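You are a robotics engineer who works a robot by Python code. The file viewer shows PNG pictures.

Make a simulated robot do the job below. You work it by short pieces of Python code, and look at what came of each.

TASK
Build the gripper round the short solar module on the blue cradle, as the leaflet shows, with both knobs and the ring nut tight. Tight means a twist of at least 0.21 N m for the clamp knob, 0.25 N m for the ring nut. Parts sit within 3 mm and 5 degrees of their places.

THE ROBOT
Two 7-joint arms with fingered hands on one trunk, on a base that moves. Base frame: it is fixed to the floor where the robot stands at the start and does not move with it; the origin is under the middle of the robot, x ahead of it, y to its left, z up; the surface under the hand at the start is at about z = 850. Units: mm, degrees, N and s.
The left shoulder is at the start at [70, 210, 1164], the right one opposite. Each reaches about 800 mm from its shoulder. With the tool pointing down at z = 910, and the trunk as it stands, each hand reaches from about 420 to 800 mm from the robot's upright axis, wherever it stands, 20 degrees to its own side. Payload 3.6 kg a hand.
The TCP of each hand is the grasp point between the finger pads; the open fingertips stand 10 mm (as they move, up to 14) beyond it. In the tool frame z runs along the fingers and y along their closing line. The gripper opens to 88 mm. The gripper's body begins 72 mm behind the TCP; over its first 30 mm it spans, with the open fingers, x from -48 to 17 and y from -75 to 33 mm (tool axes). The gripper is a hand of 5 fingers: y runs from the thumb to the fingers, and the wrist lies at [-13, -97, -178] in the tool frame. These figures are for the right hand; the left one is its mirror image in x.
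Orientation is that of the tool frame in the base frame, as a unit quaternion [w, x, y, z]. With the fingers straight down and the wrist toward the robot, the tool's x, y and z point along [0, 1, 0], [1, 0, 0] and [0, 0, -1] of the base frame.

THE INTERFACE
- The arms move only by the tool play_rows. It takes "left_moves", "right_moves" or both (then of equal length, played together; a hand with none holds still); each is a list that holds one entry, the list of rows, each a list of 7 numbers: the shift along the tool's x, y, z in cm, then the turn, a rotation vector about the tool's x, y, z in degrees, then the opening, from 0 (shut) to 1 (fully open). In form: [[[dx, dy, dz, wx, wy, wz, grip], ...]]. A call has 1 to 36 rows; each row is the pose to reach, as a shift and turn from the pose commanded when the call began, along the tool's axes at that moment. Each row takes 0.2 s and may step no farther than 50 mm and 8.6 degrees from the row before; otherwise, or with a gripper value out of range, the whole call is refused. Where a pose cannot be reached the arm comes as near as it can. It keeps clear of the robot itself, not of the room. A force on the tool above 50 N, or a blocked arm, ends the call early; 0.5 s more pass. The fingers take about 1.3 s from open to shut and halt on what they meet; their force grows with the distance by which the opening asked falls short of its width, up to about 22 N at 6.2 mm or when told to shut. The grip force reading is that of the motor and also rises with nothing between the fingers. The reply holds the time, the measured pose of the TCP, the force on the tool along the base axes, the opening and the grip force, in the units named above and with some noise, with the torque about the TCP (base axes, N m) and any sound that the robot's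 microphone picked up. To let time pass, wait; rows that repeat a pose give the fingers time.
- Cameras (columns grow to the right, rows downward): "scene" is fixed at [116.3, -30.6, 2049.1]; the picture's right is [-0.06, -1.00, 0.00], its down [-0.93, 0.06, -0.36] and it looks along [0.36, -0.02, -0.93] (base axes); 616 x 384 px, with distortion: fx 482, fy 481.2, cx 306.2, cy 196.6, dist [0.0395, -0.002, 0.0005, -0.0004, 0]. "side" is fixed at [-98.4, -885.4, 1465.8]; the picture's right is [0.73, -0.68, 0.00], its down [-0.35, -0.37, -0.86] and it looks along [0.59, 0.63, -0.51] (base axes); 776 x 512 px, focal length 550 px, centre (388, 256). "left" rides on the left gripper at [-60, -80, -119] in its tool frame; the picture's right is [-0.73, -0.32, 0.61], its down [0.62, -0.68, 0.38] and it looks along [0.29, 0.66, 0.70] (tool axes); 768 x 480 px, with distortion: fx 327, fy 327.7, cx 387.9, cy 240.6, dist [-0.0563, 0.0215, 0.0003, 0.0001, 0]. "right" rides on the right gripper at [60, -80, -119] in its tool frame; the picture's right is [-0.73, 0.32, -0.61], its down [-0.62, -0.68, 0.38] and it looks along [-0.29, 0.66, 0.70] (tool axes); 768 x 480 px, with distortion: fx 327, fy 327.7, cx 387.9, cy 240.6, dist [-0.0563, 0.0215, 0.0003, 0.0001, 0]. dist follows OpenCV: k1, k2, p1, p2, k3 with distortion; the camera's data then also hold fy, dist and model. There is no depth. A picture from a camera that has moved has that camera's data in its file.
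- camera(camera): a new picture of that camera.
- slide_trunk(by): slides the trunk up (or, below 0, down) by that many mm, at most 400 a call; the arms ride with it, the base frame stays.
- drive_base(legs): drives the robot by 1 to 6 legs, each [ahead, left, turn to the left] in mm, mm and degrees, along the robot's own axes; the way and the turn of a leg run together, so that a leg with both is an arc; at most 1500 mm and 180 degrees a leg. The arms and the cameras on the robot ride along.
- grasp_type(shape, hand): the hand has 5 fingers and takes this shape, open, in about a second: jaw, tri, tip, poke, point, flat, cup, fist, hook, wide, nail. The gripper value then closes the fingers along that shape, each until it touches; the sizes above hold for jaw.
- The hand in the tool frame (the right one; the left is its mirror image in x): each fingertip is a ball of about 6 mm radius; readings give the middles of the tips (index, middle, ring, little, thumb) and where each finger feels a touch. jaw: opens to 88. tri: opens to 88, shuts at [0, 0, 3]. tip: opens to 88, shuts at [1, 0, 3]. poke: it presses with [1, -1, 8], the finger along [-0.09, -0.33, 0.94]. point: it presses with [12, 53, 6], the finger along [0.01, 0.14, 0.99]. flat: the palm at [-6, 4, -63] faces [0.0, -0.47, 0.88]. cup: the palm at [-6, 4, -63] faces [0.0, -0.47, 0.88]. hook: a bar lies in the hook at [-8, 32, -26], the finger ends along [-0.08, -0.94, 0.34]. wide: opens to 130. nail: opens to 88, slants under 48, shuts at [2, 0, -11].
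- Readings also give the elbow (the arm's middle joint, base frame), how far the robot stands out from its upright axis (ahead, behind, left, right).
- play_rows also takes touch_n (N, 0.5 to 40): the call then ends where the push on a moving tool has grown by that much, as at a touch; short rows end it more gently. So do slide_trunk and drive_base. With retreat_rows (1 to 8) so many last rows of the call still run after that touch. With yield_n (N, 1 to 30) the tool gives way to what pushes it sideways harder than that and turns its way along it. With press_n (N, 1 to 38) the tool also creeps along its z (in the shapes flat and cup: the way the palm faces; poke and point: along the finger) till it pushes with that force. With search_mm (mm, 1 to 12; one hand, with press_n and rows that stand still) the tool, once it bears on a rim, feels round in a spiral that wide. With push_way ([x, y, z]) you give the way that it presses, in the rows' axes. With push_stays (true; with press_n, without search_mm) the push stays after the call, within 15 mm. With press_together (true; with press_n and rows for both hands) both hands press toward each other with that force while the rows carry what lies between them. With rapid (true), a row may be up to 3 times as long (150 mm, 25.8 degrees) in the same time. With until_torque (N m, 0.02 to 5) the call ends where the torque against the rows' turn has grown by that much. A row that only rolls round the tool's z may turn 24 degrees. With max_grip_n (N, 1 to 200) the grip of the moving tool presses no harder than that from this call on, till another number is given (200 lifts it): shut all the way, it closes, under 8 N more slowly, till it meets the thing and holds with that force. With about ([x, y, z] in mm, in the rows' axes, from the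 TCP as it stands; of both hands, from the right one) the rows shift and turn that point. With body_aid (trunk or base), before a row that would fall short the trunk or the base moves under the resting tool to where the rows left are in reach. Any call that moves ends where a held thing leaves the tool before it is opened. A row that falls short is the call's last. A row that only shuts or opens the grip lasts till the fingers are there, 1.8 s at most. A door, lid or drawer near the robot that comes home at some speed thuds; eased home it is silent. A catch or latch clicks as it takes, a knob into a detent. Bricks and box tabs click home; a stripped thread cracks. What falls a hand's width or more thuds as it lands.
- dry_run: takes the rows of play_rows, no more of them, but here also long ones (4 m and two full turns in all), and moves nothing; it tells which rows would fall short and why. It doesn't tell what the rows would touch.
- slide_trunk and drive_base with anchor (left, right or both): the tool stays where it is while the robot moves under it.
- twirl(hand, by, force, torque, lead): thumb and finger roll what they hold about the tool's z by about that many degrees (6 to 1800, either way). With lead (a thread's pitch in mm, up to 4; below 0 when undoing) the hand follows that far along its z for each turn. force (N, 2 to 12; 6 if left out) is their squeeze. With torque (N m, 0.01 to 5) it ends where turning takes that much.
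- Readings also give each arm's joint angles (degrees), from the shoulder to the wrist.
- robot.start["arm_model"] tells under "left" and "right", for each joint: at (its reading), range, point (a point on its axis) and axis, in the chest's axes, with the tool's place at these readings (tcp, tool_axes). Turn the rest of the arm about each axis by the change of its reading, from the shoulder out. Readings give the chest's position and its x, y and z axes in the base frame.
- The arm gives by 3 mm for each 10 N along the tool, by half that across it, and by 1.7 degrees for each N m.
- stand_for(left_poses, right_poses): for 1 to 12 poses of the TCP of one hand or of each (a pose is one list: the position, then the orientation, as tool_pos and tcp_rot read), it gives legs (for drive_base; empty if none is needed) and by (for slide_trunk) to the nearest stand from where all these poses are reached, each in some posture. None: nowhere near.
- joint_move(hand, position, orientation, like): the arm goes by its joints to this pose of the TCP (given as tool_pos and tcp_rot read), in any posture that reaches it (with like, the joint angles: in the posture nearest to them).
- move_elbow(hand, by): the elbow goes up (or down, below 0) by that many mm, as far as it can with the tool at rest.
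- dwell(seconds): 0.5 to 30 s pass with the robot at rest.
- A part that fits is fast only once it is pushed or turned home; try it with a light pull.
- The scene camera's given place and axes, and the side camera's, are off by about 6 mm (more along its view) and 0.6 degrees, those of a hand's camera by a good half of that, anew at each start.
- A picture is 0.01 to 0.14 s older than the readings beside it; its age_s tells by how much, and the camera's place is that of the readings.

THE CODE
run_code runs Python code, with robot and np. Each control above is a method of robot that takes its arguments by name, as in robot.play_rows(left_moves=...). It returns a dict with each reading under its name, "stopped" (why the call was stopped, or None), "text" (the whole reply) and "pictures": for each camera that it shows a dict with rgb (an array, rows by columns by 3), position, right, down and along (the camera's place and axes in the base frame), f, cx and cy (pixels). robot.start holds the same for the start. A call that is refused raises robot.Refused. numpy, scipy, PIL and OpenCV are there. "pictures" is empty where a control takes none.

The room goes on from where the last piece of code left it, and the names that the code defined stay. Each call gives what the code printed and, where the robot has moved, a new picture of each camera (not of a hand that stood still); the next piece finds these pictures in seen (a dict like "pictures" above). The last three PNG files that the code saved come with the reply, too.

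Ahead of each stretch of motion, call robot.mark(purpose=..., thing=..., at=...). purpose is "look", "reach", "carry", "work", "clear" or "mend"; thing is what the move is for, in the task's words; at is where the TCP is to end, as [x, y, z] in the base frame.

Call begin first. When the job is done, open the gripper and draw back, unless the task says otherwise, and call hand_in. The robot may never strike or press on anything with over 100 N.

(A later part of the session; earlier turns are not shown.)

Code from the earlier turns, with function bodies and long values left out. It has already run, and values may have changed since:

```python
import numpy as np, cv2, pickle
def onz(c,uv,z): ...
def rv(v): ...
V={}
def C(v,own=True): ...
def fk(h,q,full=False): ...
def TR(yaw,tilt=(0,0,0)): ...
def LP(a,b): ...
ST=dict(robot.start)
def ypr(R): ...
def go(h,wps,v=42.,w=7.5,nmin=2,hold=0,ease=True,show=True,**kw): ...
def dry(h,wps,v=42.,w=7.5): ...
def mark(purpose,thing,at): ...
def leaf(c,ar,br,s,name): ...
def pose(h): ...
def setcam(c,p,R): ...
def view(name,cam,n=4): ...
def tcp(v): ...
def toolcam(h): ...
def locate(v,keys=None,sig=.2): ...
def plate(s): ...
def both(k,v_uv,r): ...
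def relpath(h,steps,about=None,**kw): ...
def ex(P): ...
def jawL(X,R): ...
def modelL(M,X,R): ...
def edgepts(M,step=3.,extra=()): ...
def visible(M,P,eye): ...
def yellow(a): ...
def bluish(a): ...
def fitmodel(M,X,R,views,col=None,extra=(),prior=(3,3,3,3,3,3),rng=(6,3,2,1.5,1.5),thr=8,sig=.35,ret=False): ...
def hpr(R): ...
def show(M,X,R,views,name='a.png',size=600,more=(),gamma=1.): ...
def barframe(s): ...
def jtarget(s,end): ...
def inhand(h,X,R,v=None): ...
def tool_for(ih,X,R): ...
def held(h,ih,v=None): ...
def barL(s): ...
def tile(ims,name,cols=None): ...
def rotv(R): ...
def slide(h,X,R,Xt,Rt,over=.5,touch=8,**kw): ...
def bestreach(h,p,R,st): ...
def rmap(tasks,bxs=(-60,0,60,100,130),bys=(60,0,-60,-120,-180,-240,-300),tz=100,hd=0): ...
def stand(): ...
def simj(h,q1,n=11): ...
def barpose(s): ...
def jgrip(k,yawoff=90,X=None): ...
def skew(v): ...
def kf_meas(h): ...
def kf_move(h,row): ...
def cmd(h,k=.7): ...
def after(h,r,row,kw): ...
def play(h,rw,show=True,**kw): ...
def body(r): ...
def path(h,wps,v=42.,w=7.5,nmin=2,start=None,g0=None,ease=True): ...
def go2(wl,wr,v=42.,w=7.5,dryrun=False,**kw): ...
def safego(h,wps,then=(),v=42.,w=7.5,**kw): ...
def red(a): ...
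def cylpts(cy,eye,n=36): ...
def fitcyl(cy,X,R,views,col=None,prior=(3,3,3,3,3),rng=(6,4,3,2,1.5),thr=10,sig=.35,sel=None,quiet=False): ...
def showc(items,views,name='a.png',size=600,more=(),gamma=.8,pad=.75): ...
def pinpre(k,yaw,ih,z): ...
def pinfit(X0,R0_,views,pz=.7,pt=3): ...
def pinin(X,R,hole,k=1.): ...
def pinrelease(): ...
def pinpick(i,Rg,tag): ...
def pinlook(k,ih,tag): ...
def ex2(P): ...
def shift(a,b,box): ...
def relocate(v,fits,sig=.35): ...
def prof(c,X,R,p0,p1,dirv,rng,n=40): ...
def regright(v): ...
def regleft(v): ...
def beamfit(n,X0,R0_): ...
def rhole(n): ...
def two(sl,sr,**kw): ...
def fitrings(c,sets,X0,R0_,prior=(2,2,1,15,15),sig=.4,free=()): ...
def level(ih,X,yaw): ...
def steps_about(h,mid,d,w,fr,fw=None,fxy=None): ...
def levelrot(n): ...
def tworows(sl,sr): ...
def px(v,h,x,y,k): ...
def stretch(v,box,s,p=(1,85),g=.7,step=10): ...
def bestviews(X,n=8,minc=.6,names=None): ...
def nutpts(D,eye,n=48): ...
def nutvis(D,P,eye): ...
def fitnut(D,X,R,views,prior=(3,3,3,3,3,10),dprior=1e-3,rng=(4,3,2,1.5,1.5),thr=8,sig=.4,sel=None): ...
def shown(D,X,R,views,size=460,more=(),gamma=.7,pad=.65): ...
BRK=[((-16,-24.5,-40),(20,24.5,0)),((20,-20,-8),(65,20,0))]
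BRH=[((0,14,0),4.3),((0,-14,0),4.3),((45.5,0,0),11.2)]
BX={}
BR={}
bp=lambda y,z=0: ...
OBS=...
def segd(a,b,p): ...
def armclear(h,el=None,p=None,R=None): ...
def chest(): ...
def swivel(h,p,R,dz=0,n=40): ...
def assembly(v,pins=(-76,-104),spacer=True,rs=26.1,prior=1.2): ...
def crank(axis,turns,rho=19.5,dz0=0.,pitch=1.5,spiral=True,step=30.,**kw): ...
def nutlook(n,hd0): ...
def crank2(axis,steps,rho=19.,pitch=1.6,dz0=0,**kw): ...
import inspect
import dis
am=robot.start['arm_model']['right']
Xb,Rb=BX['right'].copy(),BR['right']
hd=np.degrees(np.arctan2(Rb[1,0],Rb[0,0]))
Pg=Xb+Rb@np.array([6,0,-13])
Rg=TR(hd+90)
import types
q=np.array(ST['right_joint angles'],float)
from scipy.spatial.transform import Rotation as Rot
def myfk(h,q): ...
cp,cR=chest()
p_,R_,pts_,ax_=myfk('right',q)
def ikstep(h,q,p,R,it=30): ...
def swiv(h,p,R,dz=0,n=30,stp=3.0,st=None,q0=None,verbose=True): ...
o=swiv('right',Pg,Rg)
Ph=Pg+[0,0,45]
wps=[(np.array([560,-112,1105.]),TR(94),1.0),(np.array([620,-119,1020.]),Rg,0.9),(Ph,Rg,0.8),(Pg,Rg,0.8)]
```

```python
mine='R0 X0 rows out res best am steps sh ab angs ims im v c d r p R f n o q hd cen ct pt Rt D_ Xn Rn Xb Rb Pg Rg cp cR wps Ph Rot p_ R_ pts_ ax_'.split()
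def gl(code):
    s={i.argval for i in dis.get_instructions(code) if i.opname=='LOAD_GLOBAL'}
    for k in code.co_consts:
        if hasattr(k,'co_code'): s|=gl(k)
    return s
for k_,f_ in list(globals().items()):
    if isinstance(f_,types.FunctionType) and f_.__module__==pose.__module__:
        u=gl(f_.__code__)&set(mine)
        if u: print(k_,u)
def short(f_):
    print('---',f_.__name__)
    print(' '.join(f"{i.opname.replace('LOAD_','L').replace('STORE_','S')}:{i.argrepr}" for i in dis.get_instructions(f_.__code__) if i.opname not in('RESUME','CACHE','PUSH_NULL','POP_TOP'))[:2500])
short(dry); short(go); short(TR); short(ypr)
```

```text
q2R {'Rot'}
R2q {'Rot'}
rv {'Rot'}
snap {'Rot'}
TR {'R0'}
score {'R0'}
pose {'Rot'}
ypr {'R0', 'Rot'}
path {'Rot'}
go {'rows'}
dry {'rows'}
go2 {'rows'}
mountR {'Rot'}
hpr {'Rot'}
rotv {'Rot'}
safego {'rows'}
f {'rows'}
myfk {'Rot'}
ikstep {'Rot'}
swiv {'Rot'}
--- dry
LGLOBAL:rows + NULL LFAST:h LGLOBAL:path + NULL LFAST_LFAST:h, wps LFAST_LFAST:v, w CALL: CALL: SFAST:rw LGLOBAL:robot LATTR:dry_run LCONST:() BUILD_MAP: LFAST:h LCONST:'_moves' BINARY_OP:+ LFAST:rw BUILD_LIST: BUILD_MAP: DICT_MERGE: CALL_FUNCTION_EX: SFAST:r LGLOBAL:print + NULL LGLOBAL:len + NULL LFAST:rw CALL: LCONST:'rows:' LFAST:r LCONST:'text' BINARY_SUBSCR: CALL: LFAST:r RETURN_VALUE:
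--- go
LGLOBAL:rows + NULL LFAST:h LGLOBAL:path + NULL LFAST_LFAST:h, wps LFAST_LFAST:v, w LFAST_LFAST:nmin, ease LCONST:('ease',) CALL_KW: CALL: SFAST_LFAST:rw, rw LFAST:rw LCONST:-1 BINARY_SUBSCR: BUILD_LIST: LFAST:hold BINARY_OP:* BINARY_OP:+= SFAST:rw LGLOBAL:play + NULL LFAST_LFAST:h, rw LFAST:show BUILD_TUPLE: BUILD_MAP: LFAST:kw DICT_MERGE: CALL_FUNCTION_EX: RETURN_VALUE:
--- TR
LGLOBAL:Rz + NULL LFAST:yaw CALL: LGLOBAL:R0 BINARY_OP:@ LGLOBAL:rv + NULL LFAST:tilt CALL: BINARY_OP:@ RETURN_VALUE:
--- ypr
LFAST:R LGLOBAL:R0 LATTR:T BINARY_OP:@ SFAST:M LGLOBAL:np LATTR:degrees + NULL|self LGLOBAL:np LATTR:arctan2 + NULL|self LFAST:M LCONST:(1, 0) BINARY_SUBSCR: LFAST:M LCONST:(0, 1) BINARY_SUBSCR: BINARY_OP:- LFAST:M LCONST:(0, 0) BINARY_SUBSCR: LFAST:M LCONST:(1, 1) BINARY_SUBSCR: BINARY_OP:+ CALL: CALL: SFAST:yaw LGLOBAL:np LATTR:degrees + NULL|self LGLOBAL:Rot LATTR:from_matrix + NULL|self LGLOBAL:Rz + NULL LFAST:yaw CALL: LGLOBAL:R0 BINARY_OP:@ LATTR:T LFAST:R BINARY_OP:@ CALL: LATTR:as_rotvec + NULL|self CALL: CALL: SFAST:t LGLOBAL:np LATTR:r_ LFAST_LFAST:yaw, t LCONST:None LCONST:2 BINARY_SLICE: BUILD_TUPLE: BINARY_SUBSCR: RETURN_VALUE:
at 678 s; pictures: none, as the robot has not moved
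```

```python
R0=np.array([[0,1,0],[1,0,0],[0,0,-1.]])
print(ypr(pose('right')[1]))
short(path); short(safego); short(go2); short(play); short(relpath)
pp=path('right',[(np.array([560,-112,1105.]),TR(94),1.0)])
print(pp[:2])
```

```text
[89.24  0.81  0.22]
--- path
MAKE_CELL:ease LFAST:start COPY: TO_BOOL: POP_JUMP_IF_TRUE:to L1 LGLOBAL:cmd + NULL LFAST:h CALL: UNPACK_SEQUENCE: SFAST_SFAST:p0, Rs LFAST:p0 BUILD_LIST: SFAST_LFAST:Ps, Rs BUILD_LIST: SFAST_LFAST:Rr, g0 POP_JUMP_IF_NOT_NONE:to L2 LGLOBAL:GR LFAST:h BINARY_SUBSCR: JUMP_FORWARD:to L3 LFAST:g0 BUILD_LIST: SFAST:G LFAST:wps GET_ITER: FOR_ITER:to L11 SFAST:wp LGLOBAL:list + NULL LFAST:wp CALL: LCONST:None BUILD_LIST: LCONST:3 LGLOBAL:len + NULL LFAST:wp CALL: BINARY_OP:- BINARY_OP:* BINARY_OP:+ SFAST:wp LFAST:Ps LATTR:append + NULL|self LFAST:wp LCONST:0 BINARY_SUBSCR: POP_JUMP_IF_NOT_NONE:to L5 LFAST:Ps LCONST:-1 BINARY_SUBSCR: JUMP_FORWARD:to L6 LGLOBAL:np LATTR:array + NULL|self LFAST:wp LCONST:0 BINARY_SUBSCR: LGLOBAL:float CALL: CALL: LFAST:Rr LATTR:append + NULL|self LFAST:wp LCONST:1 BINARY_SUBSCR: POP_JUMP_IF_NOT_NONE:to L7 LFAST:Rr LCONST:-1 BINARY_SUBSCR: JUMP_FORWARD:to L8 LFAST:wp LCONST:1 BINARY_SUBSCR: CALL: LFAST:G LATTR:append + NULL|self LFAST:wp LCONST:2 BINARY_SUBSCR: POP_JUMP_IF_NOT_NONE:to L9 LFAST:G LCONST:-1 BINARY_SUBSCR: JUMP_FORWARD:to L10 LFAST:wp LCONST:2 BINARY_SUBSCR: CALL: JUMP_BACKWARD:to L4 END_FOR: LGLOBAL:np LATTR:array + NULL|self LFAST:Ps CALL: SFAST:Ps LCONST:0 BUILD_LIST: SFAST:L LGLOBAL:range + NULL LCONST:1 LGLOBAL:len + NULL LFAST:Ps CALL: CALL: GET_ITER: FOR_ITER:to L13 SFAST:i LGLOBAL:np LATTR:degrees + NULL|self LGLOBAL:Rot LATTR:from_matrix + NULL|self LFAST_LFAST:Rr, i LCONST:1 BINARY_OP:- BINARY_SUBSCR: LATTR:T LFAST_LFAST:Rr, i BINARY_SUBSCR: BINARY_OP:@ CALL: LATTR:magnitude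 + NULL|self CALL: CALL: SFAST:a LFAST:L LATTR:append + NULL|self LFAST:L LCONST:-1 BINARY_SUBSCR: LGLOBAL:max + NULL LGLOBAL:np LATTR:linalg LATTR:norm + NULL|self LFAST_LFAST:Ps, i BINARY_SUBSCR: LFAST_LFAST:Ps, i LCONST:1 BINARY_OP:- BINARY_SUBSCR: BINARY_OP:- CALL: LFAST:v BINARY_OP:/ LFAST:a LFAST:w BINARY_OP:/ LGLOBAL:abs + NULL LFAST_LFAST:G, i BINARY_SUBSCR: LFAST_LFAST:G, i LCONST:1 BINARY_OP:- BINARY_SUBSCR: BINARY_OP:- CALL: LCONST:5 BINARY_OP:* LCONST:0.001 CALL: BINARY_OP:+ CALL: JUMP_BACKWARD:to L12 END_FOR: LGLOBAL:np LATTR:array + NULL|self LFAST:L CALL: SFAST:L LGLOBAL:np LATTR:linspace + NULL|self LCONST:0 LFAST:L LCONST:-1 BINARY_SUBSCR: LCONST:400 CALL: SFAST:s LGLOBAL:len + NULL LFAST:Ps CALL: LCONST:2 COMPARE_OP:bool(>) POP_JUMP_IF_FALSE:to L14 LGLOBAL:PchipInterpolator + NULL LFAST_LFAST:L, Ps CALL: LFAST:s CALL: JUMP_FORWARD:to L17 LGLOBAL:np LATTR:array + NULL|self LGLOBAL:range + NULL LCONST:3 CALL: GET_ITER: LFAST
--- safego
LGLOBAL:rows + NULL LFAST:h LGLOBAL:path + NULL LFAST:h LGLOBAL:list + NULL LFAST:wps CALL: LGLOBAL:list + NULL LFAST:then CALL: BINARY_OP:+ LFAST_LFAST:v, w CALL: CALL: SFAST:rw LGLOBAL:len + NULL LFAST:rw CALL: LCONST:36 COMPARE_OP:bool(>) POP_JUMP_IF_FALSE:to L1 LFAST:rw LCONST:None LCONST:None LCONST:2 BUILD_SLICE: BINARY_SUBSCR: LFAST:rw LCONST:-1 BINARY_SUBSCR: BUILD_LIST: BINARY_OP:+ SFAST:rw LGLOBAL:robot LATTR:dry_run LCONST:() BUILD_MAP: LFAST:h LCONST:'_moves' BINARY_OP:+ LFAST:rw BUILD_LIST: BUILD_MAP: DICT_MERGE: CALL_FUNCTION_EX: SFAST:r LCONST:'every row is in reach' LFAST:r LCONST:'text' BINARY_SUBSCR: CONTAINS_OP: POP_JUMP_IF_FALSE:to L2 LGLOBAL:RuntimeError + NULL LFAST:r LCONST:'text' BINARY_SUBSCR: CALL: RAISE_VARARGS: LGLOBAL:go + NULL LFAST_LFAST:h, wps BUILD_TUPLE: LFAST_LFAST:v, w LCONST:('v', 'w') BUILD_CONST_KEY_MAP: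 LFAST:kw DICT_MERGE: CALL_FUNCTION_EX: RETURN_VALUE:
--- go2
LGLOBAL:max + NULL LGLOBAL:len + NULL LGLOBAL:path + NULL LCONST:'left' LFAST_LFAST:wl, v LFAST:w CALL: CALL: LGLOBAL:len + NULL LGLOBAL:path + NULL LCONST:'right' LFAST_LFAST:wr, v LFAST:w CALL: CALL: CALL: SFAST:n LGLOBAL:rows + NULL LCONST:'left' LGLOBAL:path + NULL LCONST:'left' LFAST_LFAST:wl, v LFAST_LFAST:w, n CALL: CALL: SFAST:a LGLOBAL:rows + NULL LCONST:'right' LGLOBAL:path + NULL LCONST:'right' LFAST_LFAST:wr, v LFAST_LFAST:w, n CALL: CALL: SFAST:b LFAST:dryrun TO_BOOL: POP_JUMP_IF_FALSE:to L1 LGLOBAL:robot LATTR:dry_run + NULL|self LFAST:a BUILD_LIST: LFAST:b BUILD_LIST: LCONST:('left_moves', 'right_moves') CALL_KW: SFAST:r LGLOBAL:print + NULL LFAST_LFAST:n, r LCONST:'text' BINARY_SUBSCR: CALL: LFAST:r RETURN_VALUE: LGLOBAL:robot LATTR:play_rows LCONST:() LFAST:a BUILD_LIST: LFAST:b BUILD_LIST: LCONST:('left_moves', 'right_moves') BUILD_CONST_KEY_MAP: LFAST:kw DICT_MERGE: CALL_FUNCTION_EX: SFAST_LFAST:r, a LCONST:-1 BINARY_SUBSCR: LCONST:6 BINARY_SUBSCR: LGLOBAL:GR LCONST:'left' SSUBSCR: LFAST:b LCONST:-1 BINARY_SUBSCR: LCONST:6 BINARY_SUBSCR: LGLOBAL:GR LCONST:'right' SSUBSCR: LGLOBAL:upd + NULL LFAST:r CALL: LGLOBAL:after + NULL LCONST:'left' LFAST_LFAST:r, a LCONST:-1 BINARY_SUBSCR: LFAST:kw CALL: LGLOBAL:after + NULL LCONST:'right' LFAST_LFAST:r, b LCONST:-1 BINARY_SUBSCR: LFAST:kw CALL: LFAST:r RETURN_VALUE:
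--- play
LFAST:h LGLOBAL:KF CONTAINS_OP: POP_JUMP_IF_FALSE:to L1 LGLOBAL:kf_meas + NULL LFAST:h CALL: LGLOBAL:robot LATTR:play_rows LCONST:() BUILD_MAP: LFAST:h LCONST:'_moves' BINARY_OP:+ LFAST:rw BUILD_LIST: BUILD_MAP: DICT_MERGE: LFAST:kw DICT_MERGE: CALL_FUNCTION_EX: SFAST_LFAST:r, rw LCONST:-1 BINARY_SUBSCR: LCONST:6 BINARY_SUBSCR: LGLOBAL:GR LFAST:h SSUBSCR: LGLOBAL:upd + NULL LFAST_LFAST:r, show LFAST:h CALL: LGLOBAL:after + NULL LFAST_LFAST:h, r LFAST:rw LCONST:-1 BINARY_SUBSCR: LFAST:kw CALL: LFAST:r RETURN_VALUE:
--- relpath
LGLOBAL:pose + NULL LFAST:h CALL: UNPACK_SEQUENCE: SFAST_SFAST:p, R BUILD_LIST: SFAST:out LFAST:steps GET_ITER: FOR_ITER:to L7 SFAST:s LGLOBAL:np LATTR:array + NULL|self LFAST:s LCONST:0 BINARY_SUBSCR: LGLOBAL:float CALL: SFAST:d LGLOBAL:np LATTR:array + NULL|self LFAST:s LCONST:1 BINARY_SUBSCR: LGLOBAL:float CALL: SFAST:w LGLOBAL:len + NULL LFAST:s CALL: LCONST:2 COMPARE_OP:bool(>) POP_JUMP_IF_FALSE:to L2 LFAST:s LCONST:2 BINARY_SUBSCR: JUMP_FORWARD:to L3 LGLOBAL:GR LFAST:h BINARY_SUBSCR: SFAST:g LFAST:about POP_JUMP_IF_NONE:to L4 LFAST:d LGLOBAL:rv + NULL LFAST:w CALL: LGLOBAL:np LATTR:eye + NULL|self LCONST:3 CALL: BINARY_OP:- LFAST_LFAST:p, about BINARY_OP:- BINARY_OP:@ BINARY_OP:+ SFAST:d LFAST:out LATTR:append + NULL|self LGLOBAL:np LATTR:r_ LFAST:R LATTR:T LFAST:d BINARY_OP:@ LCONST:10 BINARY_OP:/ LFAST:R LATTR:T LFAST:w BINARY_OP:@ LFAST:g BUILD_TUPLE: BINARY_SUBSCR: GET_ITER: LFAST_AND_CLEAR:a SWAP: BUILD_LIST: SWAP: GET_ITER: FOR_ITER:to L6 SFAST:a LGLOBAL:float + NULL LFAST:a CALL: LIST_APPEND: JUMP_BACKWARD:to L5 END_FOR: SWAP: SFAST:a CALL: JUMP_BACKWARD:to L1 END_FOR: LGLOBAL:play + NULL LFAST_LFAST:h, out BUILD_TUPLE: BUILD_MAP: LFAST:kw DICT_MERGE: CALL_FUNCTION_EX: RETURN_VALUE: SWAP: SWAP: SFAST:a RERAISE:
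[(array([ 466.86,  -98.36, 1128.74]), array([[-1.  , -0.  , -0.  ],
       [-0.  ,  1.  , -0.01],
       [ 0.  , -0.01, -1.  ]]), 1.0), (array([ 498.43, -102.99, 1120.69]), array([[-1.  , -0.02, -0.  ],
       [-0.02,  1.  , -0.01],
       [ 0.  , -0.01, -1.  ]]), 1.0)]
at 678 s; pictures: none, as the robot has not moved
```

```python
def rows(h,pts):
    pc,Rc=cmd(h)
    return [[float(a) for a in np.r_[Rc.T@(p-pc)/10, np.degrees(Rot.from_matrix(Rc.T@R).as_rotvec()), np.clip(g,0,1)]] for p,R,g in pts]
print(cmd('right'),pose('right'))
Rg=TR(hd+90)
o=swiv('right',Pg,Rg)
Ph=Pg+[0,0,45]
wps=[(np.array([560,-112,1105.]),TR(94),1.0),(np.array([620,-119,1020.]),Rg,0.9),(Ph,Rg,0.8),(Pg,Rg,0.8)]
r=dry('right',wps)
print(np.round(rows('right',path('right',wps)),1))
```

```text
(array([ 447.92,  -95.59, 1133.57]), array([[-1.  ,  0.01, -0.  ],
       [ 0.01,  1.  , -0.01],
       [ 0.  , -0.01, -1.  ]])) (array([ 447.92,  -95.59, 1133.57]), array([[-1.  ,  0.01, -0.  ],
       [ 0.01,  1.  , -0.01],
       [ 0.  , -0.01, -1.  ]]))
-12 [ 56.   2. -47.  53.  72. -79. -65.] el [ 396. -362. 1046.] mg 2 [(24, 'redFR'), (40, 'jawFR')]
-10 [ 59.   5. -55.  53.  79. -75. -64.] el [ 402. -372. 1057.] mg 6 [(31, 'redFR'), (46, 'jawFR')]
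-8 [ 62.   7. -63.  53.  87. -72. -63.] el [ 408. -381. 1069.] mg 9 [(37, 'redFR'), (51, 'jawFR')]
-6 [ 65.   8. -70.  53.  94. -68. -63.] el [ 414. -387. 1082.] mg 13 [(44, 'redFR'), (56, 'jawFR')]
-4 [ 69.   9. -78.  53. 101. -64. -64.] el [ 419. -391. 1096.] mg 17 [(50, 'redFR'), (61, 'jawFR')]
-2 [ 72.   9. -86.  53. 109. -61. -65.] el [ 423. -393. 1110.] mg 20 [(55, 'redFR'), (65, 'jawFR')]
0 [ 76.   9. -94.  53. 117. -57. -66.] el [ 427. -393. 1124.] mg 24 [(60, 'redFR'), (69, 'jawFR')]
2 [  79.    9. -101.   53.  125.  -54.  -69.] el [ 431. -391. 1138.] mg 27 [(65, 'redFR'), (73, 'jawFR')]
4 [  82.    8. -108.   53.  133.  -52.  -71.] el [ 433. -387. 1151.] mg 29 [(69, 'redFR'), (76, 'jawFR')]
6 [  85.    7. -115.   53.  141.  -49.  -74.] el [ 436. -382. 1164.] mg 23 [(73, 'redFR'), (79, 'jawFR')]
8 [  88.    6. -122.   53.  150.  -48.  -78.] el [ 437. -376. 1175.] mg 14 [(76, 'redFR'), (81, 'jawFR')]
10 [  91.    4. -128.   53.  159.  -46.  -82.] el [ 438. -369. 1186.] mg 5 [(79, 'redFR'), (83, 'jawFR')]
12 rows: every row is in reach
right fingertips at the last pose, as now bent (base frame): [[613.0, -71.0, 873.0], [627.0, -68.0, 873.0], [647.0, -122.0, 923.0], [656.0, -122.0, 928.0], [632.0, -170.0, 875.0]]
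[[ -1.9  -0.3   0.1  -0.1  -0.   -0.7   1. ]
 [ -5.6  -0.8   0.7  -0.4  -0.1  -2.1   1. ]
 [ -9.2  -1.2   1.9  -0.6  -0.2  -3.7   1. ]
 [-12.5  -1.6   3.7  -0.8  -0.3  -5.3   1. ]
 [-15.1  -1.8   6.4  -0.8  -0.3  -6.4   0.9]
 [-16.9  -1.9   9.7  -0.8  -0.3  -7.5   0.9]
 [-17.4  -1.9  13.5  -0.8  -0.3  -8.    0.9]
 [-17.6  -1.9  17.3  -0.8  -0.3  -8.    0.8]
 [-17.7  -1.9  21.1  -0.8  -0.3  -8.    0.8]
 [-17.7  -1.8  23.8  -0.8  -0.3  -8.    0.8]
 [-17.7  -1.8  25.2  -0.8  -0.3  -8.    0.8]
 [-17.7  -1.8  25.7  -0.8  -0.3  -8.    0.8]]
at 680 s; pictures: scene, side
```

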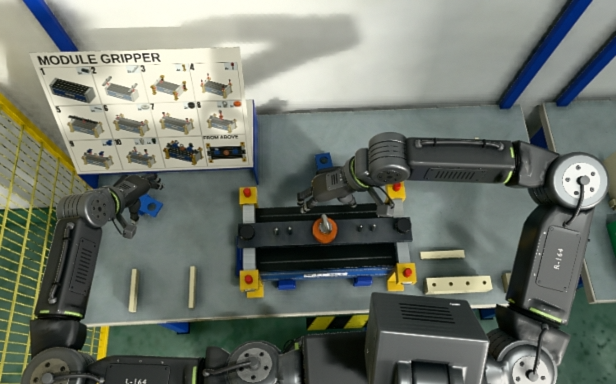

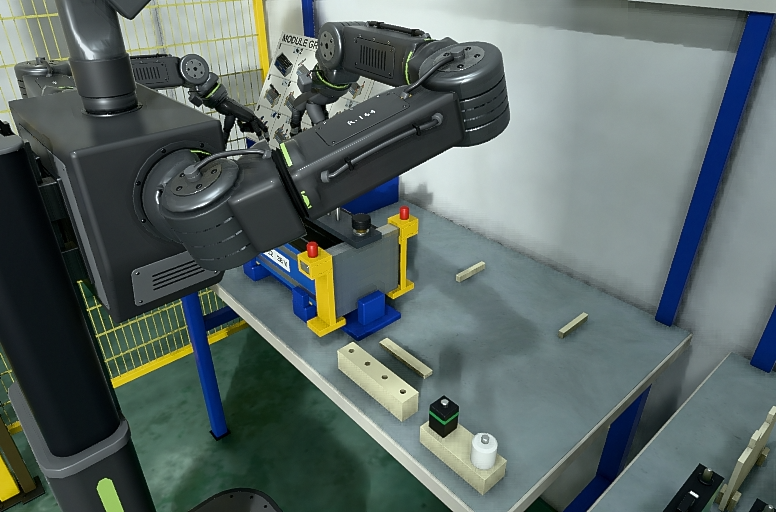

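```python
cp,cR=chest()
def clr(h,pts): return sorted([(round(min(segd(pts[3],pts[5],o),segd(pts[1],pts[3],o),segd(pts[5],pts[6],o))),k) for k,o in OBS.items()])[0]
for dx,dy,dz in ((0,0,0),(0,0,50),(40,0,50),(40,0,100),(40,-60,50),(40,-60,100)):
    for roll in (0,8,14):
        Rr=rv(Rb[:,1]*roll)@TR(hd+90)
        o=swiv('right',Pg,Rr,st=(cp+[dx,dy,dz],cR),verbose=False)
        if not o: continue
        z=[a for a in o if a[0]==0][0]
        ok=[a for a in o if a[3]>12]
        b=max(ok,key=lambda a:clr('right',a[2])[0]) if ok else z
        print((dx,dy,dz),roll,'wrist',np.round(z[2][5]),'default',clr('right',z[2]),'q4',round(z[1][3]),'mg',round(z[3]),'best',clr('right',b[2]),'el',np.round(b[2][3]))
```

```text
(0, 0, 0) 0 wrist [ 648. -214. 1054.] default (60, 'redFR') q4 53 mg 24 best (76, 'redFR') el [ 437. -376. 1175.]
(0, 0, 0) 8 wrist [ 673. -211. 1051.] default (56, 'redFR') q4 37 mg 13 best (69, 'redFR') el [ 433. -344. 1153.]
no solution 0.020779607021331744
(0, 0, 50) 0 wrist [ 648. -214. 1054.] default (62, 'redFR') q4 44 mg 25 best (78, 'redFR') el [ 431. -358. 1187.]
(0, 0, 50) 8 wrist [ 673. -211. 1051.] default (61, 'redFR') q4 16 mg 10 best (64, 'redFR') el [ 413. -301. 1152.]
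no solution 0.07572590007367826
(40, 0, 50) 0 wrist [ 648. -214. 1054.] default (79, 'redFR') q4 63 mg 32 best (94, 'jawFR') el [ 475. -389. 1213.]
(40, 0, 50) 8 wrist [ 673. -211. 1051.] default (81, 'redFR') q4 51 mg 22 best (97, 'redFR') el [ 472. -372. 1189.]
(40, 0, 50) 14 wrist [ 691. -209. 1046.] default (77, 'redFR') q4 39 mg 14 best (90, 'redFR') el [ 467. -349. 1172.]
(40, 0, 100) 0 wrist [ 648. -214. 1054.] default (80, 'redFR') q4 53 mg 32 best (93, 'jawFR') el [ 466. -375. 1218.]
(40, 0, 100) 8 wrist [ 673. -211. 1051.] default (81, 'redFR') q4 38 mg 22 best (95, 'redFR') el [ 459. -346. 1199.]
no solution 0.0047559643229742495
(40, -60, 50) 0 wrist [ 648. -214. 1054.] default (79, 'redFR') q4 53 mg 26 best (92, 'jawFR') el [ 472. -395. 1201.]
(40, -60, 50) 8 wrist [ 673. -211. 1051.] default (78, 'redFR') q4 38 mg 19 best (89, 'redFR') el [ 463. -373. 1175.]
no solution 0.004420965686498009
(40, -60, 100) 0 wrist [ 648. -214. 1054.] default (78, 'redFR') q4 41 mg 21 best (90, 'jawFR') el [ 458. -377. 1205.]
no solution 0.019925505623013547
no solution 0.08587081228461663
at 680 s; pictures: none, as the robot has not moved
```

```python
print(stand())
Xl,Rl=BX['left'],BR['left']
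Pl=Xl+Rl@np.array([6,0,-13]); Rlg=rv(Rl[:,1]*15)@TR(-29.4)
T_={'R1':('right',Pg,Rg),'R2':('right',bp(-90,40)+[6,0,-13],TR(89)),'R2h':('right',bp(-90,40)+[6,0,35],TR(89)),
'L1':('left',Pl,Rlg),'L2':('left',bp(90,40)+[6,0,-13],rv([0,15,0])@TR(89)),'L2h':('left',bp(90,40)+[6,0,35],rv([0,15,0])@TR(89)),
'Sw':('right',np.array([312,-625,915.]),TR(0)),'Sq':('right',np.array([312,-560,915.]),TR(0)),'Sq90':('right',np.array([312,-560,915.]),TR(90)),
'Pq':('right',bp(-90,40)+[45,0,30],TR(0)),'Pq90':('right',bp(-90,40)+[45,0,30],TR(90)),'Pw':('right',bp(90,40)+[45,0,30],TR(75))}
print(bestreach('right',Pg,Rg,stand()))
s0=stand()
for s_ in [(60,-163,0,s0[3]),(100,-163,0,s0[3]),(100,-163,0,s0[3]+50),(60,-230,0,s0[3]),(100,-230,0,s0[3]+50),(60,-300,0,s0[3]+50)]:
    o={}
    for k,(h,p,R) in T_.items():
        b=bestreach(h,p,R,s_)
        o[k]=None if b is None else round(b[0])
    print(np.round(s_),o)
```

```text
(62.2, -160.6, -0.2, 36.90000000000009)
(np.float64(17.51042832230099), array([ 69.51,   9.1 , -79.92,  53.1 , 102.91, -63.49, -63.88]))
[  60. -163.    0.   37.] {'R1': 17, 'R2': 18, 'R2h': 20, 'L1': 34, 'L2': -99, 'L2h': -99, 'Sw': 13, 'Sq': 1, 'Sq90': 21, 'Pq': 12, 'Pq90': 20, 'Pw': 26}
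[ 100. -163.    0.   37.] {'R1': 22, 'R2': 10, 'R2h': 12, 'L1': 39, 'L2': 2, 'L2h': -99, 'Sw': 11, 'Sq': -99, 'Sq90': 22, 'Pq': 8, 'Pq90': 20, 'Pw': 27}
[ 100. -163.    0.   87.] {'R1': 23, 'R2': 10, 'R2h': 10, 'L1': 36, 'L2': 3, 'L2h': 2, 'Sw': 15, 'Sq': 4, 'Sq90': 27, 'Pq': 6, 'Pq90': 18, 'Pw': 27}
[  60. -230.    0.   37.] {'R1': 10, 'R2': 24, 'R2h': 24, 'L1': 22, 'L2': -99, 'L2h': -99, 'Sw': 0, 'Sq': -99, 'Sq90': 15, 'Pq': 13, 'Pq90': 22, 'Pw': 14}
[ 100. -230.    0.   87.] {'R1': 18, 'R2': 16, 'R2h': 16, 'L1': 25, 'L2': -99, 'L2h': -99, 'Sw': 4, 'Sq': -99, 'Sq90': 15, 'Pq': 13, 'Pq90': 24, 'Pw': 15}
[  60. -300.    0.   87.] {'R1': -99, 'R2': 28, 'R2h': 27, 'L1': -99, 'L2': -99, 'L2h': -99, 'Sw': -99, 'Sq': -99, 'Sq90': 11, 'Pq': 12, 'Pq90': 26, 'Pw': 1}
at 680 s; pictures: none, as the robot has not moved
```

```python
import itertools,time
t0=time.time()
for roll in (0,15,-10):
  for s_ in [(100,-163,0,87),(100,-100,0,87),(100,-40,0,87),(130,-163,0,87),(100,-163,15,87),(100,-163,30,87),(100,-100,15,87),(100,-163,0,187),(100,-163,0,-20)]:
    o=[]
    for dz in (-13,35):
        b=bestreach('left',bp(90,40)+[6,0,dz],rv([0,roll,0])@TR(89),s_)
        o.append((round(b[0]),np.round(b[1]) if b[1] is not None else None))
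    print(roll,s_,o[0][0],o[1])
print(time.time()-t0, robot.start['arm_model']['left']['range'])
```

```text
0 (100, -163, 0, 87) -99 (4, array([ 151.,    6., -141.,  133.,  124.,  -70.,  168.]))
0 (100, -100, 0, 87) -99 (4, array([ 149.,   -3., -135.,  125.,  133.,  -71.,  168.]))
0 (100, -40, 0, 87) 0 (4, array([ 147.,  -11., -129.,  115.,  139.,  -75.,  168.]))
0 (130, -163, 0, 87) -99 (2, array([ 154.,    5., -139.,  139.,  127.,  -67.,  170.]))
0 (100, -163, 15, 87) 5 (8, array([ 146.,   -4., -132.,  121.,  124.,  -73.,  160.]))
0 (100, -163, 30, 87) 1 (4, array([ 142.,  -14., -123.,  109.,  121.,  -76.,  153.]))
0 (100, -100, 15, 87) 2 (5, array([ 145.,  -13., -126.,  113.,  131.,  -75.,  162.]))
0 (100, -163, 0, 187) -99 (-99, None)
0 (100, -163, 0, -20) 3 (-99, None)
15 (100, -163, 0, 87) 3 (2, array([ 145.,    8., -142.,  124.,  132.,  -79.,  152.]))
15 (100, -100, 0, 87) 5 (1, array([ 143.,   -1., -136.,  116.,  139.,  -80.,  154.]))
15 (100, -40, 0, 87) 1 (-99, None)
15 (130, -163, 0, 87) 4 (4, array([ 148.,    8., -141.,  130.,  134.,  -77.,  155.]))
15 (100, -163, 15, 87) 3 (0, array([ 141.,   -5., -134.,  111.,  133.,  -81.,  143.]))
15 (100, -163, 30, 87) -99 (-99, None)
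15 (100, -100, 15, 87) 0 (-99, None)
15 (100, -163, 0, 187) 2 (2, array([ 127.,    6., -145.,  122.,  119.,  -71.,  164.]))
15 (100, -163, 0, -20) -99 (-99, None)
-10 (100, -163, 0, 87) -99 (-99, None)
-10 (100, -100, 0, 87) -99 (-99, None)
-10 (100, -40, 0, 87) -99 (-99, None)
-10 (130, -163, 0, 87) -99 (-99, None)
-10 (100, -163, 15, 87) -99 (0, array([ 150.,   -6., -131.,  127.,  118.,  -66.,  172.]))
-10 (100, -163, 30, 87) -99 (4, array([ 145.,  -14., -122.,  116.,  114.,  -71.,  166.]))
-10 (100, -100, 15, 87) -99 (0, array([ 151.,  -15., -125.,  119.,  126.,  -69.,  172.]))
-10 (100, -163, 0, 187) -99 (-99, None)
-10 (100, -163, 0, -20) 2 (0, array([ 169.,   14., -136.,  132.,  130.,  -81.,  162.]))
4.029787302017212 [[-66.0, 170.0], [-23.0, 147.0], [-147.0, 147.0], [2.0, 144.0], [-164.0, 164.0], [-81.0, 81.0], [-172.0, 172.0]]
at 680 s; pictures: none, as the robot has not moved
```

```python
PlE=Xl+Rl@np.array([24.5,0,-6]); RlE=TR(-119.4)
for s_ in [(60,-163,0,37),(60,-163,0,87),(60,-163,0,137),(60,-163,0,187),(100,-163,0,137),(20,-163,0,87),(20,-163,0,137),(60,-100,0,87),(60,-100,0,137),(60,-40,0,87),(60,-40,0,137),(100,-40,0,137),(60,20,0,87),(100,20,0,87)]:
    o=[]
    for h,p,R in (('left',PlE,RlE),('left',bp(90,40)+[24.5,0,-6],TR(-1)),('left',bp(90,40)+[24.5,0,40],TR(-1))):
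        b=bestreach(h,p,R,s_)
        o.append((round(b[0]),np.round(b[1]) if b[1] is not None else None))
    print(s_,o[0],o[1][0],o[2])
```

```text
(60, -163, 0, 37) (-99, None) -99 (1, array([ 132.,   57., -113.,  143.,   76.,  -76.,   87.]))
(60, -163, 0, 87) (-99, None) -99 (-99, None)
(60, -163, 0, 137) (-99, None) -99 (-99, None)
(60, -163, 0, 187) (-99, None) 2 (-99, None)
(100, -163, 0, 137) (-99, None) -99 (-99, None)
(20, -163, 0, 87) (-99, None) 6 (6, array([ 118.,   55., -113.,  138.,   64.,  -74.,   86.]))
(20, -163, 0, 137) (-99, None) 7 (6, array([ 107.,   56., -112.,  138.,   52.,  -74.,   89.]))
(60, -100, 0, 87) (-99, None) 1 (2, array([ 128.,   38., -119.,  142.,   67.,  -72.,  107.]))
(60, -100, 0, 137) (-99, None) 3 (1, array([ 118.,   37., -122.,  143.,   55.,  -74.,  112.]))
(60, -40, 0, 87) (-99, None) 8 (8, array([ 130.,   23., -118.,  136.,   72.,  -69.,  115.]))
(60, -40, 0, 137) (-99, None) 7 (8, array([ 122.,   20., -122.,  136.,   61.,  -71.,  121.]))
(100, -40, 0, 137) (-99, None) 3 (1, array([ 126.,   16., -122.,  143.,   62.,  -72.,  131.]))
(60, 20, 0, 87) (-99, None) 12 (13, array([ 130.,   10., -116.,  127.,   77.,  -68.,  118.]))
(100, 20, 0, 87) (1, array([  71.,   53.,  -96.,   65.,  124.,  -80., -117.])) 10 (11, array([ 134.,    7., -114.,  133.,   79.,  -68.,  126.]))
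at 680 s; pictures: none, as the robot has not moved
```

```python
t0=time.time()
for roll in (0,15,-15):
  for s_ in [(100,60,0,37),(100,60,0,-60),(100,140,0,37),(100,140,0,-60),(60,140,0,37),(100,220,0,37),(100,60,-20,37),(100,140,-20,37),(100,60,20,37),(130,100,0,0)]:
    o=[]
    for h,p,R in (('left',PlE,TR(-119.4,(0,roll,0))),('left',bp(90,40)+[24.5,0,-6],TR(-1,(0,roll,0))),('left',bp(90,40)+[24.5,0,40],TR(-1,(0,roll,0)))):
        b=bestreach(h,p,R,s_)
        o.append((round(b[0]),np.round(b[1]) if b[1] is not None else None))
    print(roll,s_,o[0],o[1][0],o[2][0])
print(time.time()-t0)
c=C('scene2') if 'scene2' in V else None
print([k for k in V if k.startswith('scene')][:5], [k for k in V if k.startswith('left')][-5:])
for uv in ((86,325),(80,195),(300,316),(520,305)): print(uv,onz(c,uv,850))
```

```text
0 (100, 60, 0, 37) (2, array([  78.,   55.,  -98.,   77.,  125.,  -79., -107.])) 13 13
0 (100, 60, 0, -60) (-99, None) 11 8
0 (100, 140, 0, 37) (7, array([ 76.,  49., -95.,  83., 121., -74., -95.])) 5 8
0 (100, 140, 0, -60) (2, array([  92.,   52., -100.,   89.,  129.,  -79.,  -89.])) 10 7
0 (60, 140, 0, 37) (3, array([  77.,   42.,  -95.,   69.,  124.,  -78., -100.])) 7 9
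0 (100, 220, 0, 37) (11, array([ 75.,  40., -92.,  85., 117., -70., -85.])) -99 -99
0 (100, 60, -20, 37) (7, array([  61.,   88.,  -85.,   92.,  127.,  -74., -109.])) 3 6
0 (100, 140, -20, 37) (13, array([ 62.,  82., -84., 100., 122., -68., -95.])) 11 10
0 (100, 60, 20, 37) (-99, None) 4 7
0 (130, 100, 0, 0) (5, array([ 82.,  59., -98.,  92., 123., -76., -95.])) 13 11
15 (100, 60, 0, 37) (10, array([  66.,   63.,  -82.,   86.,  121.,  -71., -114.])) 8 8
15 (100, 60, 0, -60) (4, array([  84.,   67.,  -90.,   92.,  127.,  -77., -107.])) 6 3
15 (100, 140, 0, 37) (15, array([  63.,   57.,  -79.,   93.,  114.,  -66., -101.])) -4 -2
15 (100, 140, 0, -60) (11, array([ 81.,  61., -87.,  99., 122., -70., -94.])) 1 0
15 (60, 140, 0, 37) (12, array([  67.,   51.,  -81.,   81.,  116.,  -69., -105.])) -3 -1
15 (100, 220, 0, 37) (20, array([ 64.,  48., -80.,  96., 107., -61., -89.])) -99 -99
15 (100, 60, -20, 37) (22, array([  50.,   95.,  -80.,   98.,  135.,  -59., -125.])) 9 6
15 (100, 140, -20, 37) (28, array([  42.,   89.,  -68.,  107.,  125.,  -53., -109.])) 7 5
15 (100, 60, 20, 37) (3, array([  75.,   29.,  -91.,   62.,  123.,  -78., -119.])) -99 -2
15 (130, 100, 0, 0) (12, array([  66.,   67.,  -79.,  101.,  118.,  -69., -102.])) 3 5
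-15 (100, 60, 0, 37) (-99, None) 10 11
-15 (100, 60, 0, -60) (-99, None) 15 13
-15 (100, 140, 0, 37) (-99, None) 14 15
-15 (100, 140, 0, -60) (-99, None) 15 14
-15 (60, 140, 0, 37) (-99, None) 14 16
-15 (100, 220, 0, 37) (1, array([  80.,   30., -102.,   70.,  127.,  -80.,  -84.])) 1 3
-15 (100, 60, -20, 37) (-99, None) -99 -99
-15 (100, 140, -20, 37) (1, array([ 74.,  73., -96.,  90., 125., -80., -88.])) 10 11
-15 (100, 60, 20, 37) (-99, None) 14 16
-15 (130, 100, 0, 0) (-99, None) 14 15
8.617887496948242
['scene0', 'scene1', 'scene2', 'scene3', 'scene4'] ['left71', 'left72', 'left73', 'left74', 'left78']
(86, 325) [285.43 478.16 850.  ]
(80, 195) [620.2  527.15 850.  ]
(300, 316) [270.75 -28.39 850.  ]
(520, 305) [ 264.06 -560.06  850.  ]
at 680 s; pictures: none, as the robot has not moved
```

```python
for n,uvs in (('right103',[(42,118),(100,100),(175,125)]),('right111',[(150,122),(200,105),(235,135),(60,3)])):
    c=C(n)
    print(n,[np.round(onz(c,uv,0)) for uv in uvs],[np.round(onz(c,uv,150)) for uv in uvs[1:]])
for dz in (0,30):
    o=swiv('right',Pg,Rg,st=(cp+[40,0,dz],cR),verbose=False)
    z=[a for a in o if a[0]==0][0]
    print(dz,[(a[0],clr('right',a[2]),round(a[3]),round(a[2][3][2])) for a in o if a[0] in(-6,-3,0,3,6)])
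short(leaf)
```

```text
right103 [array([-184.,  636.,    0.]), array([-106.,  802.,    0.]), array([125., 850.,   0.])] [array([-52., 687., 150.]), array([151., 729., 150.])]
right111 [array([-196.,  642.,    0.]), array([-152.,  867.,    0.]), array([ 32., 862.,   0.]), array([-705.,  817.,    0.])] [array([-87., 743., 150.]), array([ 75., 739., 150.]), array([-575.,  699.,  150.])]
0 [(-6, (62, 'redFR'), 17, 1075), (-3, (71, 'redFR'), 24, 1103), (0, (78, 'redFR'), 30, 1130), (3, (85, 'redFR'), 35, 1156), (6, (89, 'jawFR'), 27, 1179)]
30 [(-6, (61, 'redFR'), 19, 1092), (-3, (71, 'redFR'), 25, 1117), (0, (79, 'redFR'), 31, 1143), (3, (86, 'redFR'), 36, 1167), (6, (90, 'jawFR'), 27, 1189)]
--- leaf
LGLOBAL:np LATTR:meshgrid + NULL|self LGLOBAL:np LATTR:linspace + NULL|self LFAST:ar LCONST:0 BINARY_SUBSCR: LFAST:ar LCONST:1 BINARY_SUBSCR: LGLOBAL:int + NULL LCONST:426 LFAST:ar LCONST:1 BINARY_SUBSCR: LFAST:ar LCONST:0 BINARY_SUBSCR: BINARY_OP:- BINARY_OP:* LFAST:s BINARY_OP:* CALL: CALL: LGLOBAL:np LATTR:linspace + NULL|self LFAST:br LCONST:1 BINARY_SUBSCR: LFAST:br LCONST:0 BINARY_SUBSCR: LGLOBAL:int + NULL LCONST:302 LFAST:br LCONST:1 BINARY_SUBSCR: LFAST:br LCONST:0 BINARY_SUBSCR: BINARY_OP:- BINARY_OP:* LFAST:s BINARY_OP:* CALL: CALL: CALL: UNPACK_SEQUENCE: SFAST_SFAST:A, B LGLOBAL:np LATTR:clip + NULL|self LGLOBAL:sample + NULL LFAST:c LGLOBAL:LP + NULL LFAST_LFAST:A, B CALL: CALL: LCONST:0 LCONST:255 CALL: LATTR:astype + NULL|self LGLOBAL:np LATTR:uint8 CALL: SFAST:a LGLOBAL:Image LATTR:fromarray + NULL|self LFAST:a CALL: SFAST:im LFAST:name TO_BOOL: POP_JUMP_IF_FALSE:to L1 LFAST:im LATTR:save + NULL|self LFAST:name CALL: LFAST:im RETURN_VALUE:
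at 680 s; pictures: none, as the robot has not moved
```

```python
print(np.round([LP(np.array(a),np.array(b)) for a in (0.,1.) for b in (0.,0.2,1.)]))
print(pose('left')[0],ypr(pose('left')[1]),ST['left_elbow'])
```

```text
[[ 635.  494.  959.]
 [ 665.  494. 1012.]
 [ 784.  493. 1222.]
 [ 625.   68.  962.]
 [ 655.   68. 1015.]
 [ 774.   67. 1225.]]
[ 525.77  300.79 1010.67] [-29.64  -0.11  -0.14] [153.8, 353.7, 1200.5]
at 680 s; pictures: none, as the robot has not moved
```

```python
mark('reach','right blue bracket',Pg)
r=body(robot.drive_base(legs=[[40,0,0]]))
Ph=Pg+[0,0,55]
wps=[(np.array([570,-112,1100.]),TR(94),1.0),(np.array([620,-119,1020.]),Rg,0.92),(Ph,Rg,0.85)]
r=safego('right',wps,then=[(Pg,Rg,0.8)])
armclear('right')
v=view('right112','right',4)
o=fitmodel(BRK,Xb,Rb,['right112'],bluish,BRH,prior=(4,4,1.0,0.3,0.3,3))
print(o)
Xb2,Rb2=o[0],o[1]
show(BRK,Xb2,Rb2,['right112'])
```

```text
t=683.0 stopped=None base=[97.3, -164.8, -0.3] chest z=1200.6
  left [ 566.29  299.92 1010.48] ypr [-29.64  -0.15  -0.18] F [0.3, 0.4, 0.5] T [0.0, 0.0, -0.05] w 87.1 g 0.1 q [ 67.  92. -69.  96. 109. -54. -31.]
  right [ 488.6   -95.83 1133.66] ypr [89.18  0.87  0.19] F [0.0, -0.2, -0.1] T [-0.01, 0.0, 0.0] w 81.3 g 0.1 q [110.  25. -92. 110. 114. -54.  -6.]
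t=687.1 stopped=None base=[97.3, -164.8, -0.3] chest z=1203.2
  right [ 624.05 -121.37  931.65] ypr [97.16  0.09  0.06] F [0.3, 0.5, -0.5] T [0.01, 0.02, 0.01] w 75.5 g 0.0 q [ 82.  18. -95.  75. 113. -54. -51.]
   * right joints allow a turn about the tool's z of [30.0, -40.0]
  track err right [ 0.42 -1.83  0.23 -0.09  0.05 -0.08]
elbow [ 467.8 -443.  1157.9] wrist [ 649.19 -215.7  1109.79] axis distance [('redFR', 112), ('jawFR', 120), ('knobR', 171)]
fit [ 617.35 -121.21  890.01] rot [ 7.33  0.12 -0.3 ] sd [0.12 0.19 0.36 0.2  0.18 0.2 ] [(162, 0.19)]
(array([ 617.35, -121.21,  890.01]), array([[ 0.99, -0.13, -0.01],
       [ 0.13,  0.99, -0.  ],
       [ 0.01,  0.  ,  1.  ]]))
at 687 s; pictures: scene, right, left, side, a.png
```

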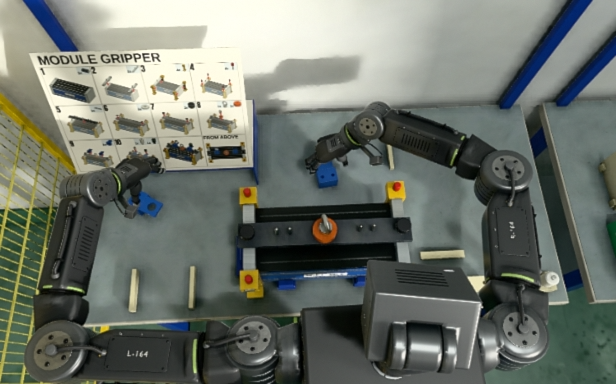

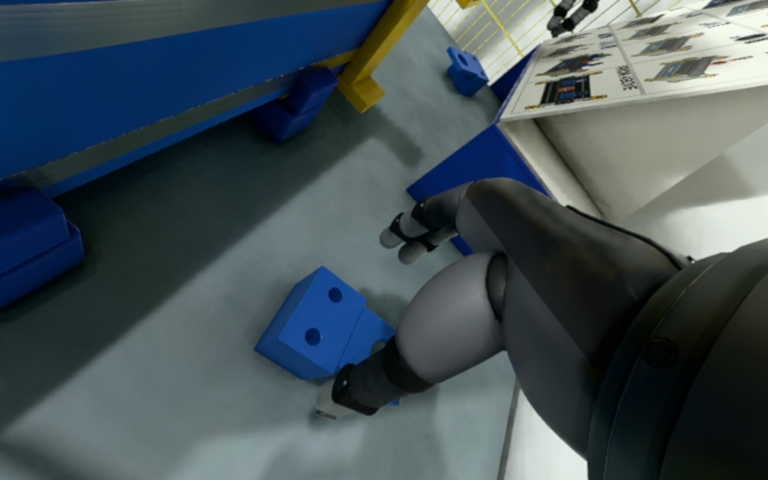

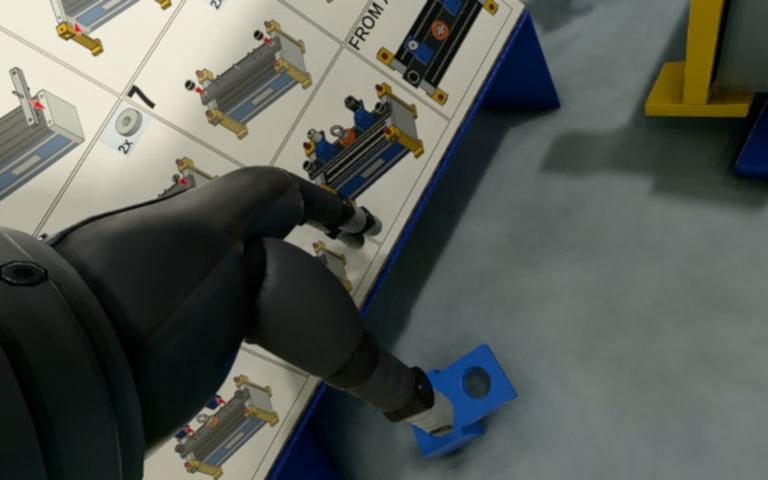

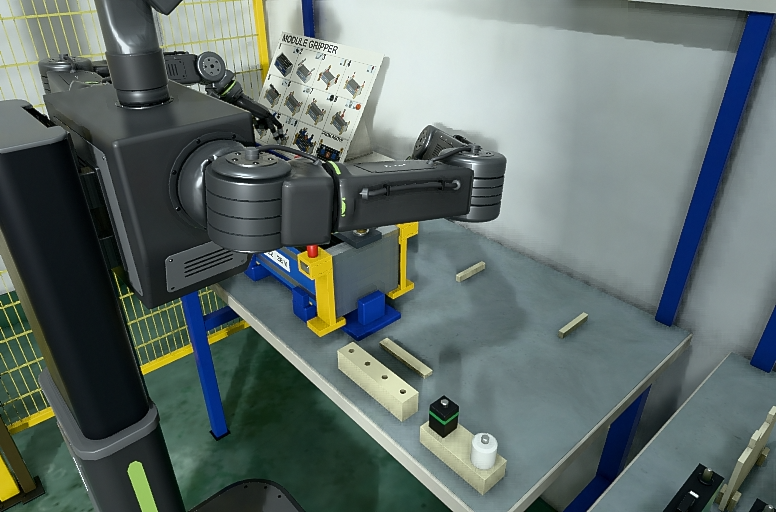

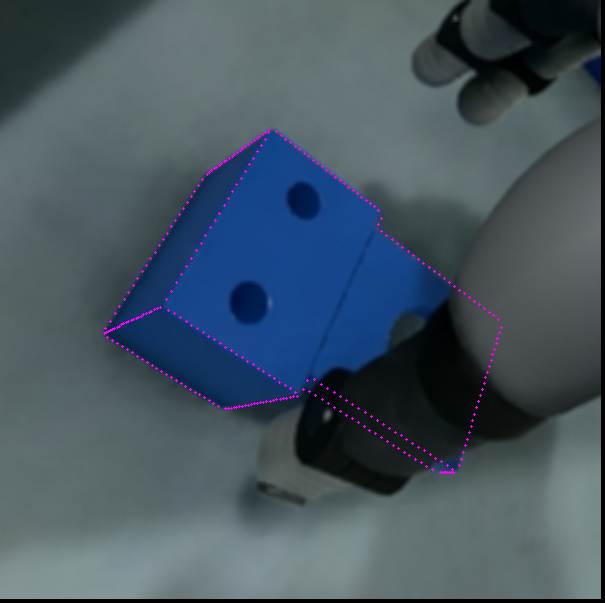

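```python
pt,Rt=tcp('right112')
hd=np.degrees(np.arctan2(Rb2[1,0],Rb2[0,0]))
G=Xb2+Rb2@np.array([6,0,-13.5])
d=G-pt-Rt@np.array([0,-0.4,0]); w=rotv(TR(hd+90)@Rt.T)
print(d,w)
o=swiv('right',G,TR(hd+90),verbose=False); z=[a for a in o if a[0]==0][0]; print(clr('right',z[2]))
assert clr('right',z[2])[0]>70
mark('reach','right blue bracket',G)
r=relpath('right',[(d*[min(1,2*f),min(1,2*f),f],w*min(1,2*f),g) for f,g in ((0.25,0.8),(0.55,0.75),(0.82,0.72),(1,0.7),(1,0.7))])
armclear('right')
v=view('right113','right',4)
Xb3,Rb3=fitmodel(BRK,Xb2,Rb2,['right113'],bluish,BRH,prior=(3,3,1.0,0.3,0.3,2))
pt,Rt=tcp('right113')
print('TCP in bracket',Rb3.T@(pt-Xb3),ypr(Rt),hpr(Rb3))
show(BRK,Xb3,Rb3,['right113'])
```

```text
[ -0.73   1.35 -55.11] [ 0.09 -0.05  0.17]
(79, 'redFR')
t=688.8 stopped=None base=[97.3, -164.8, -0.3] chest z=1203.2
  right [ 624.4  -117.11  877.65] ypr [97.12 -0.02  0.08] F [0.3, -1.0, 0.0] T [0.04, -0.01, -0.01] w 60.9 g 0.1 q [ 76.  16. -95.  70. 111. -52. -56.]
   * right joints allow a turn about the tool's z of [20.0, -40.0]
  track err right [ 1.29  2.15  1.22 -0.02  0.11 -0.24]
elbow [ 465.3 -432.9 1127.5] wrist [ 649.58 -211.78 1055.6 ] axis distance [('redFR', 79), ('jawFR', 81), ('knobR', 151)]
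fit [ 616.83 -117.9   889.53] rot [ 7.48  0.31 -0.32] sd [0.1  0.17 0.21 0.21 0.15 0.18] [(131, 0.23)]
TCP in bracket [  7.54  -0.26 -11.93] [97.12 -0.02  0.08] [ 7.48  0.31 -0.32]
at 689 s; pictures: scene, right, side, a.png
```

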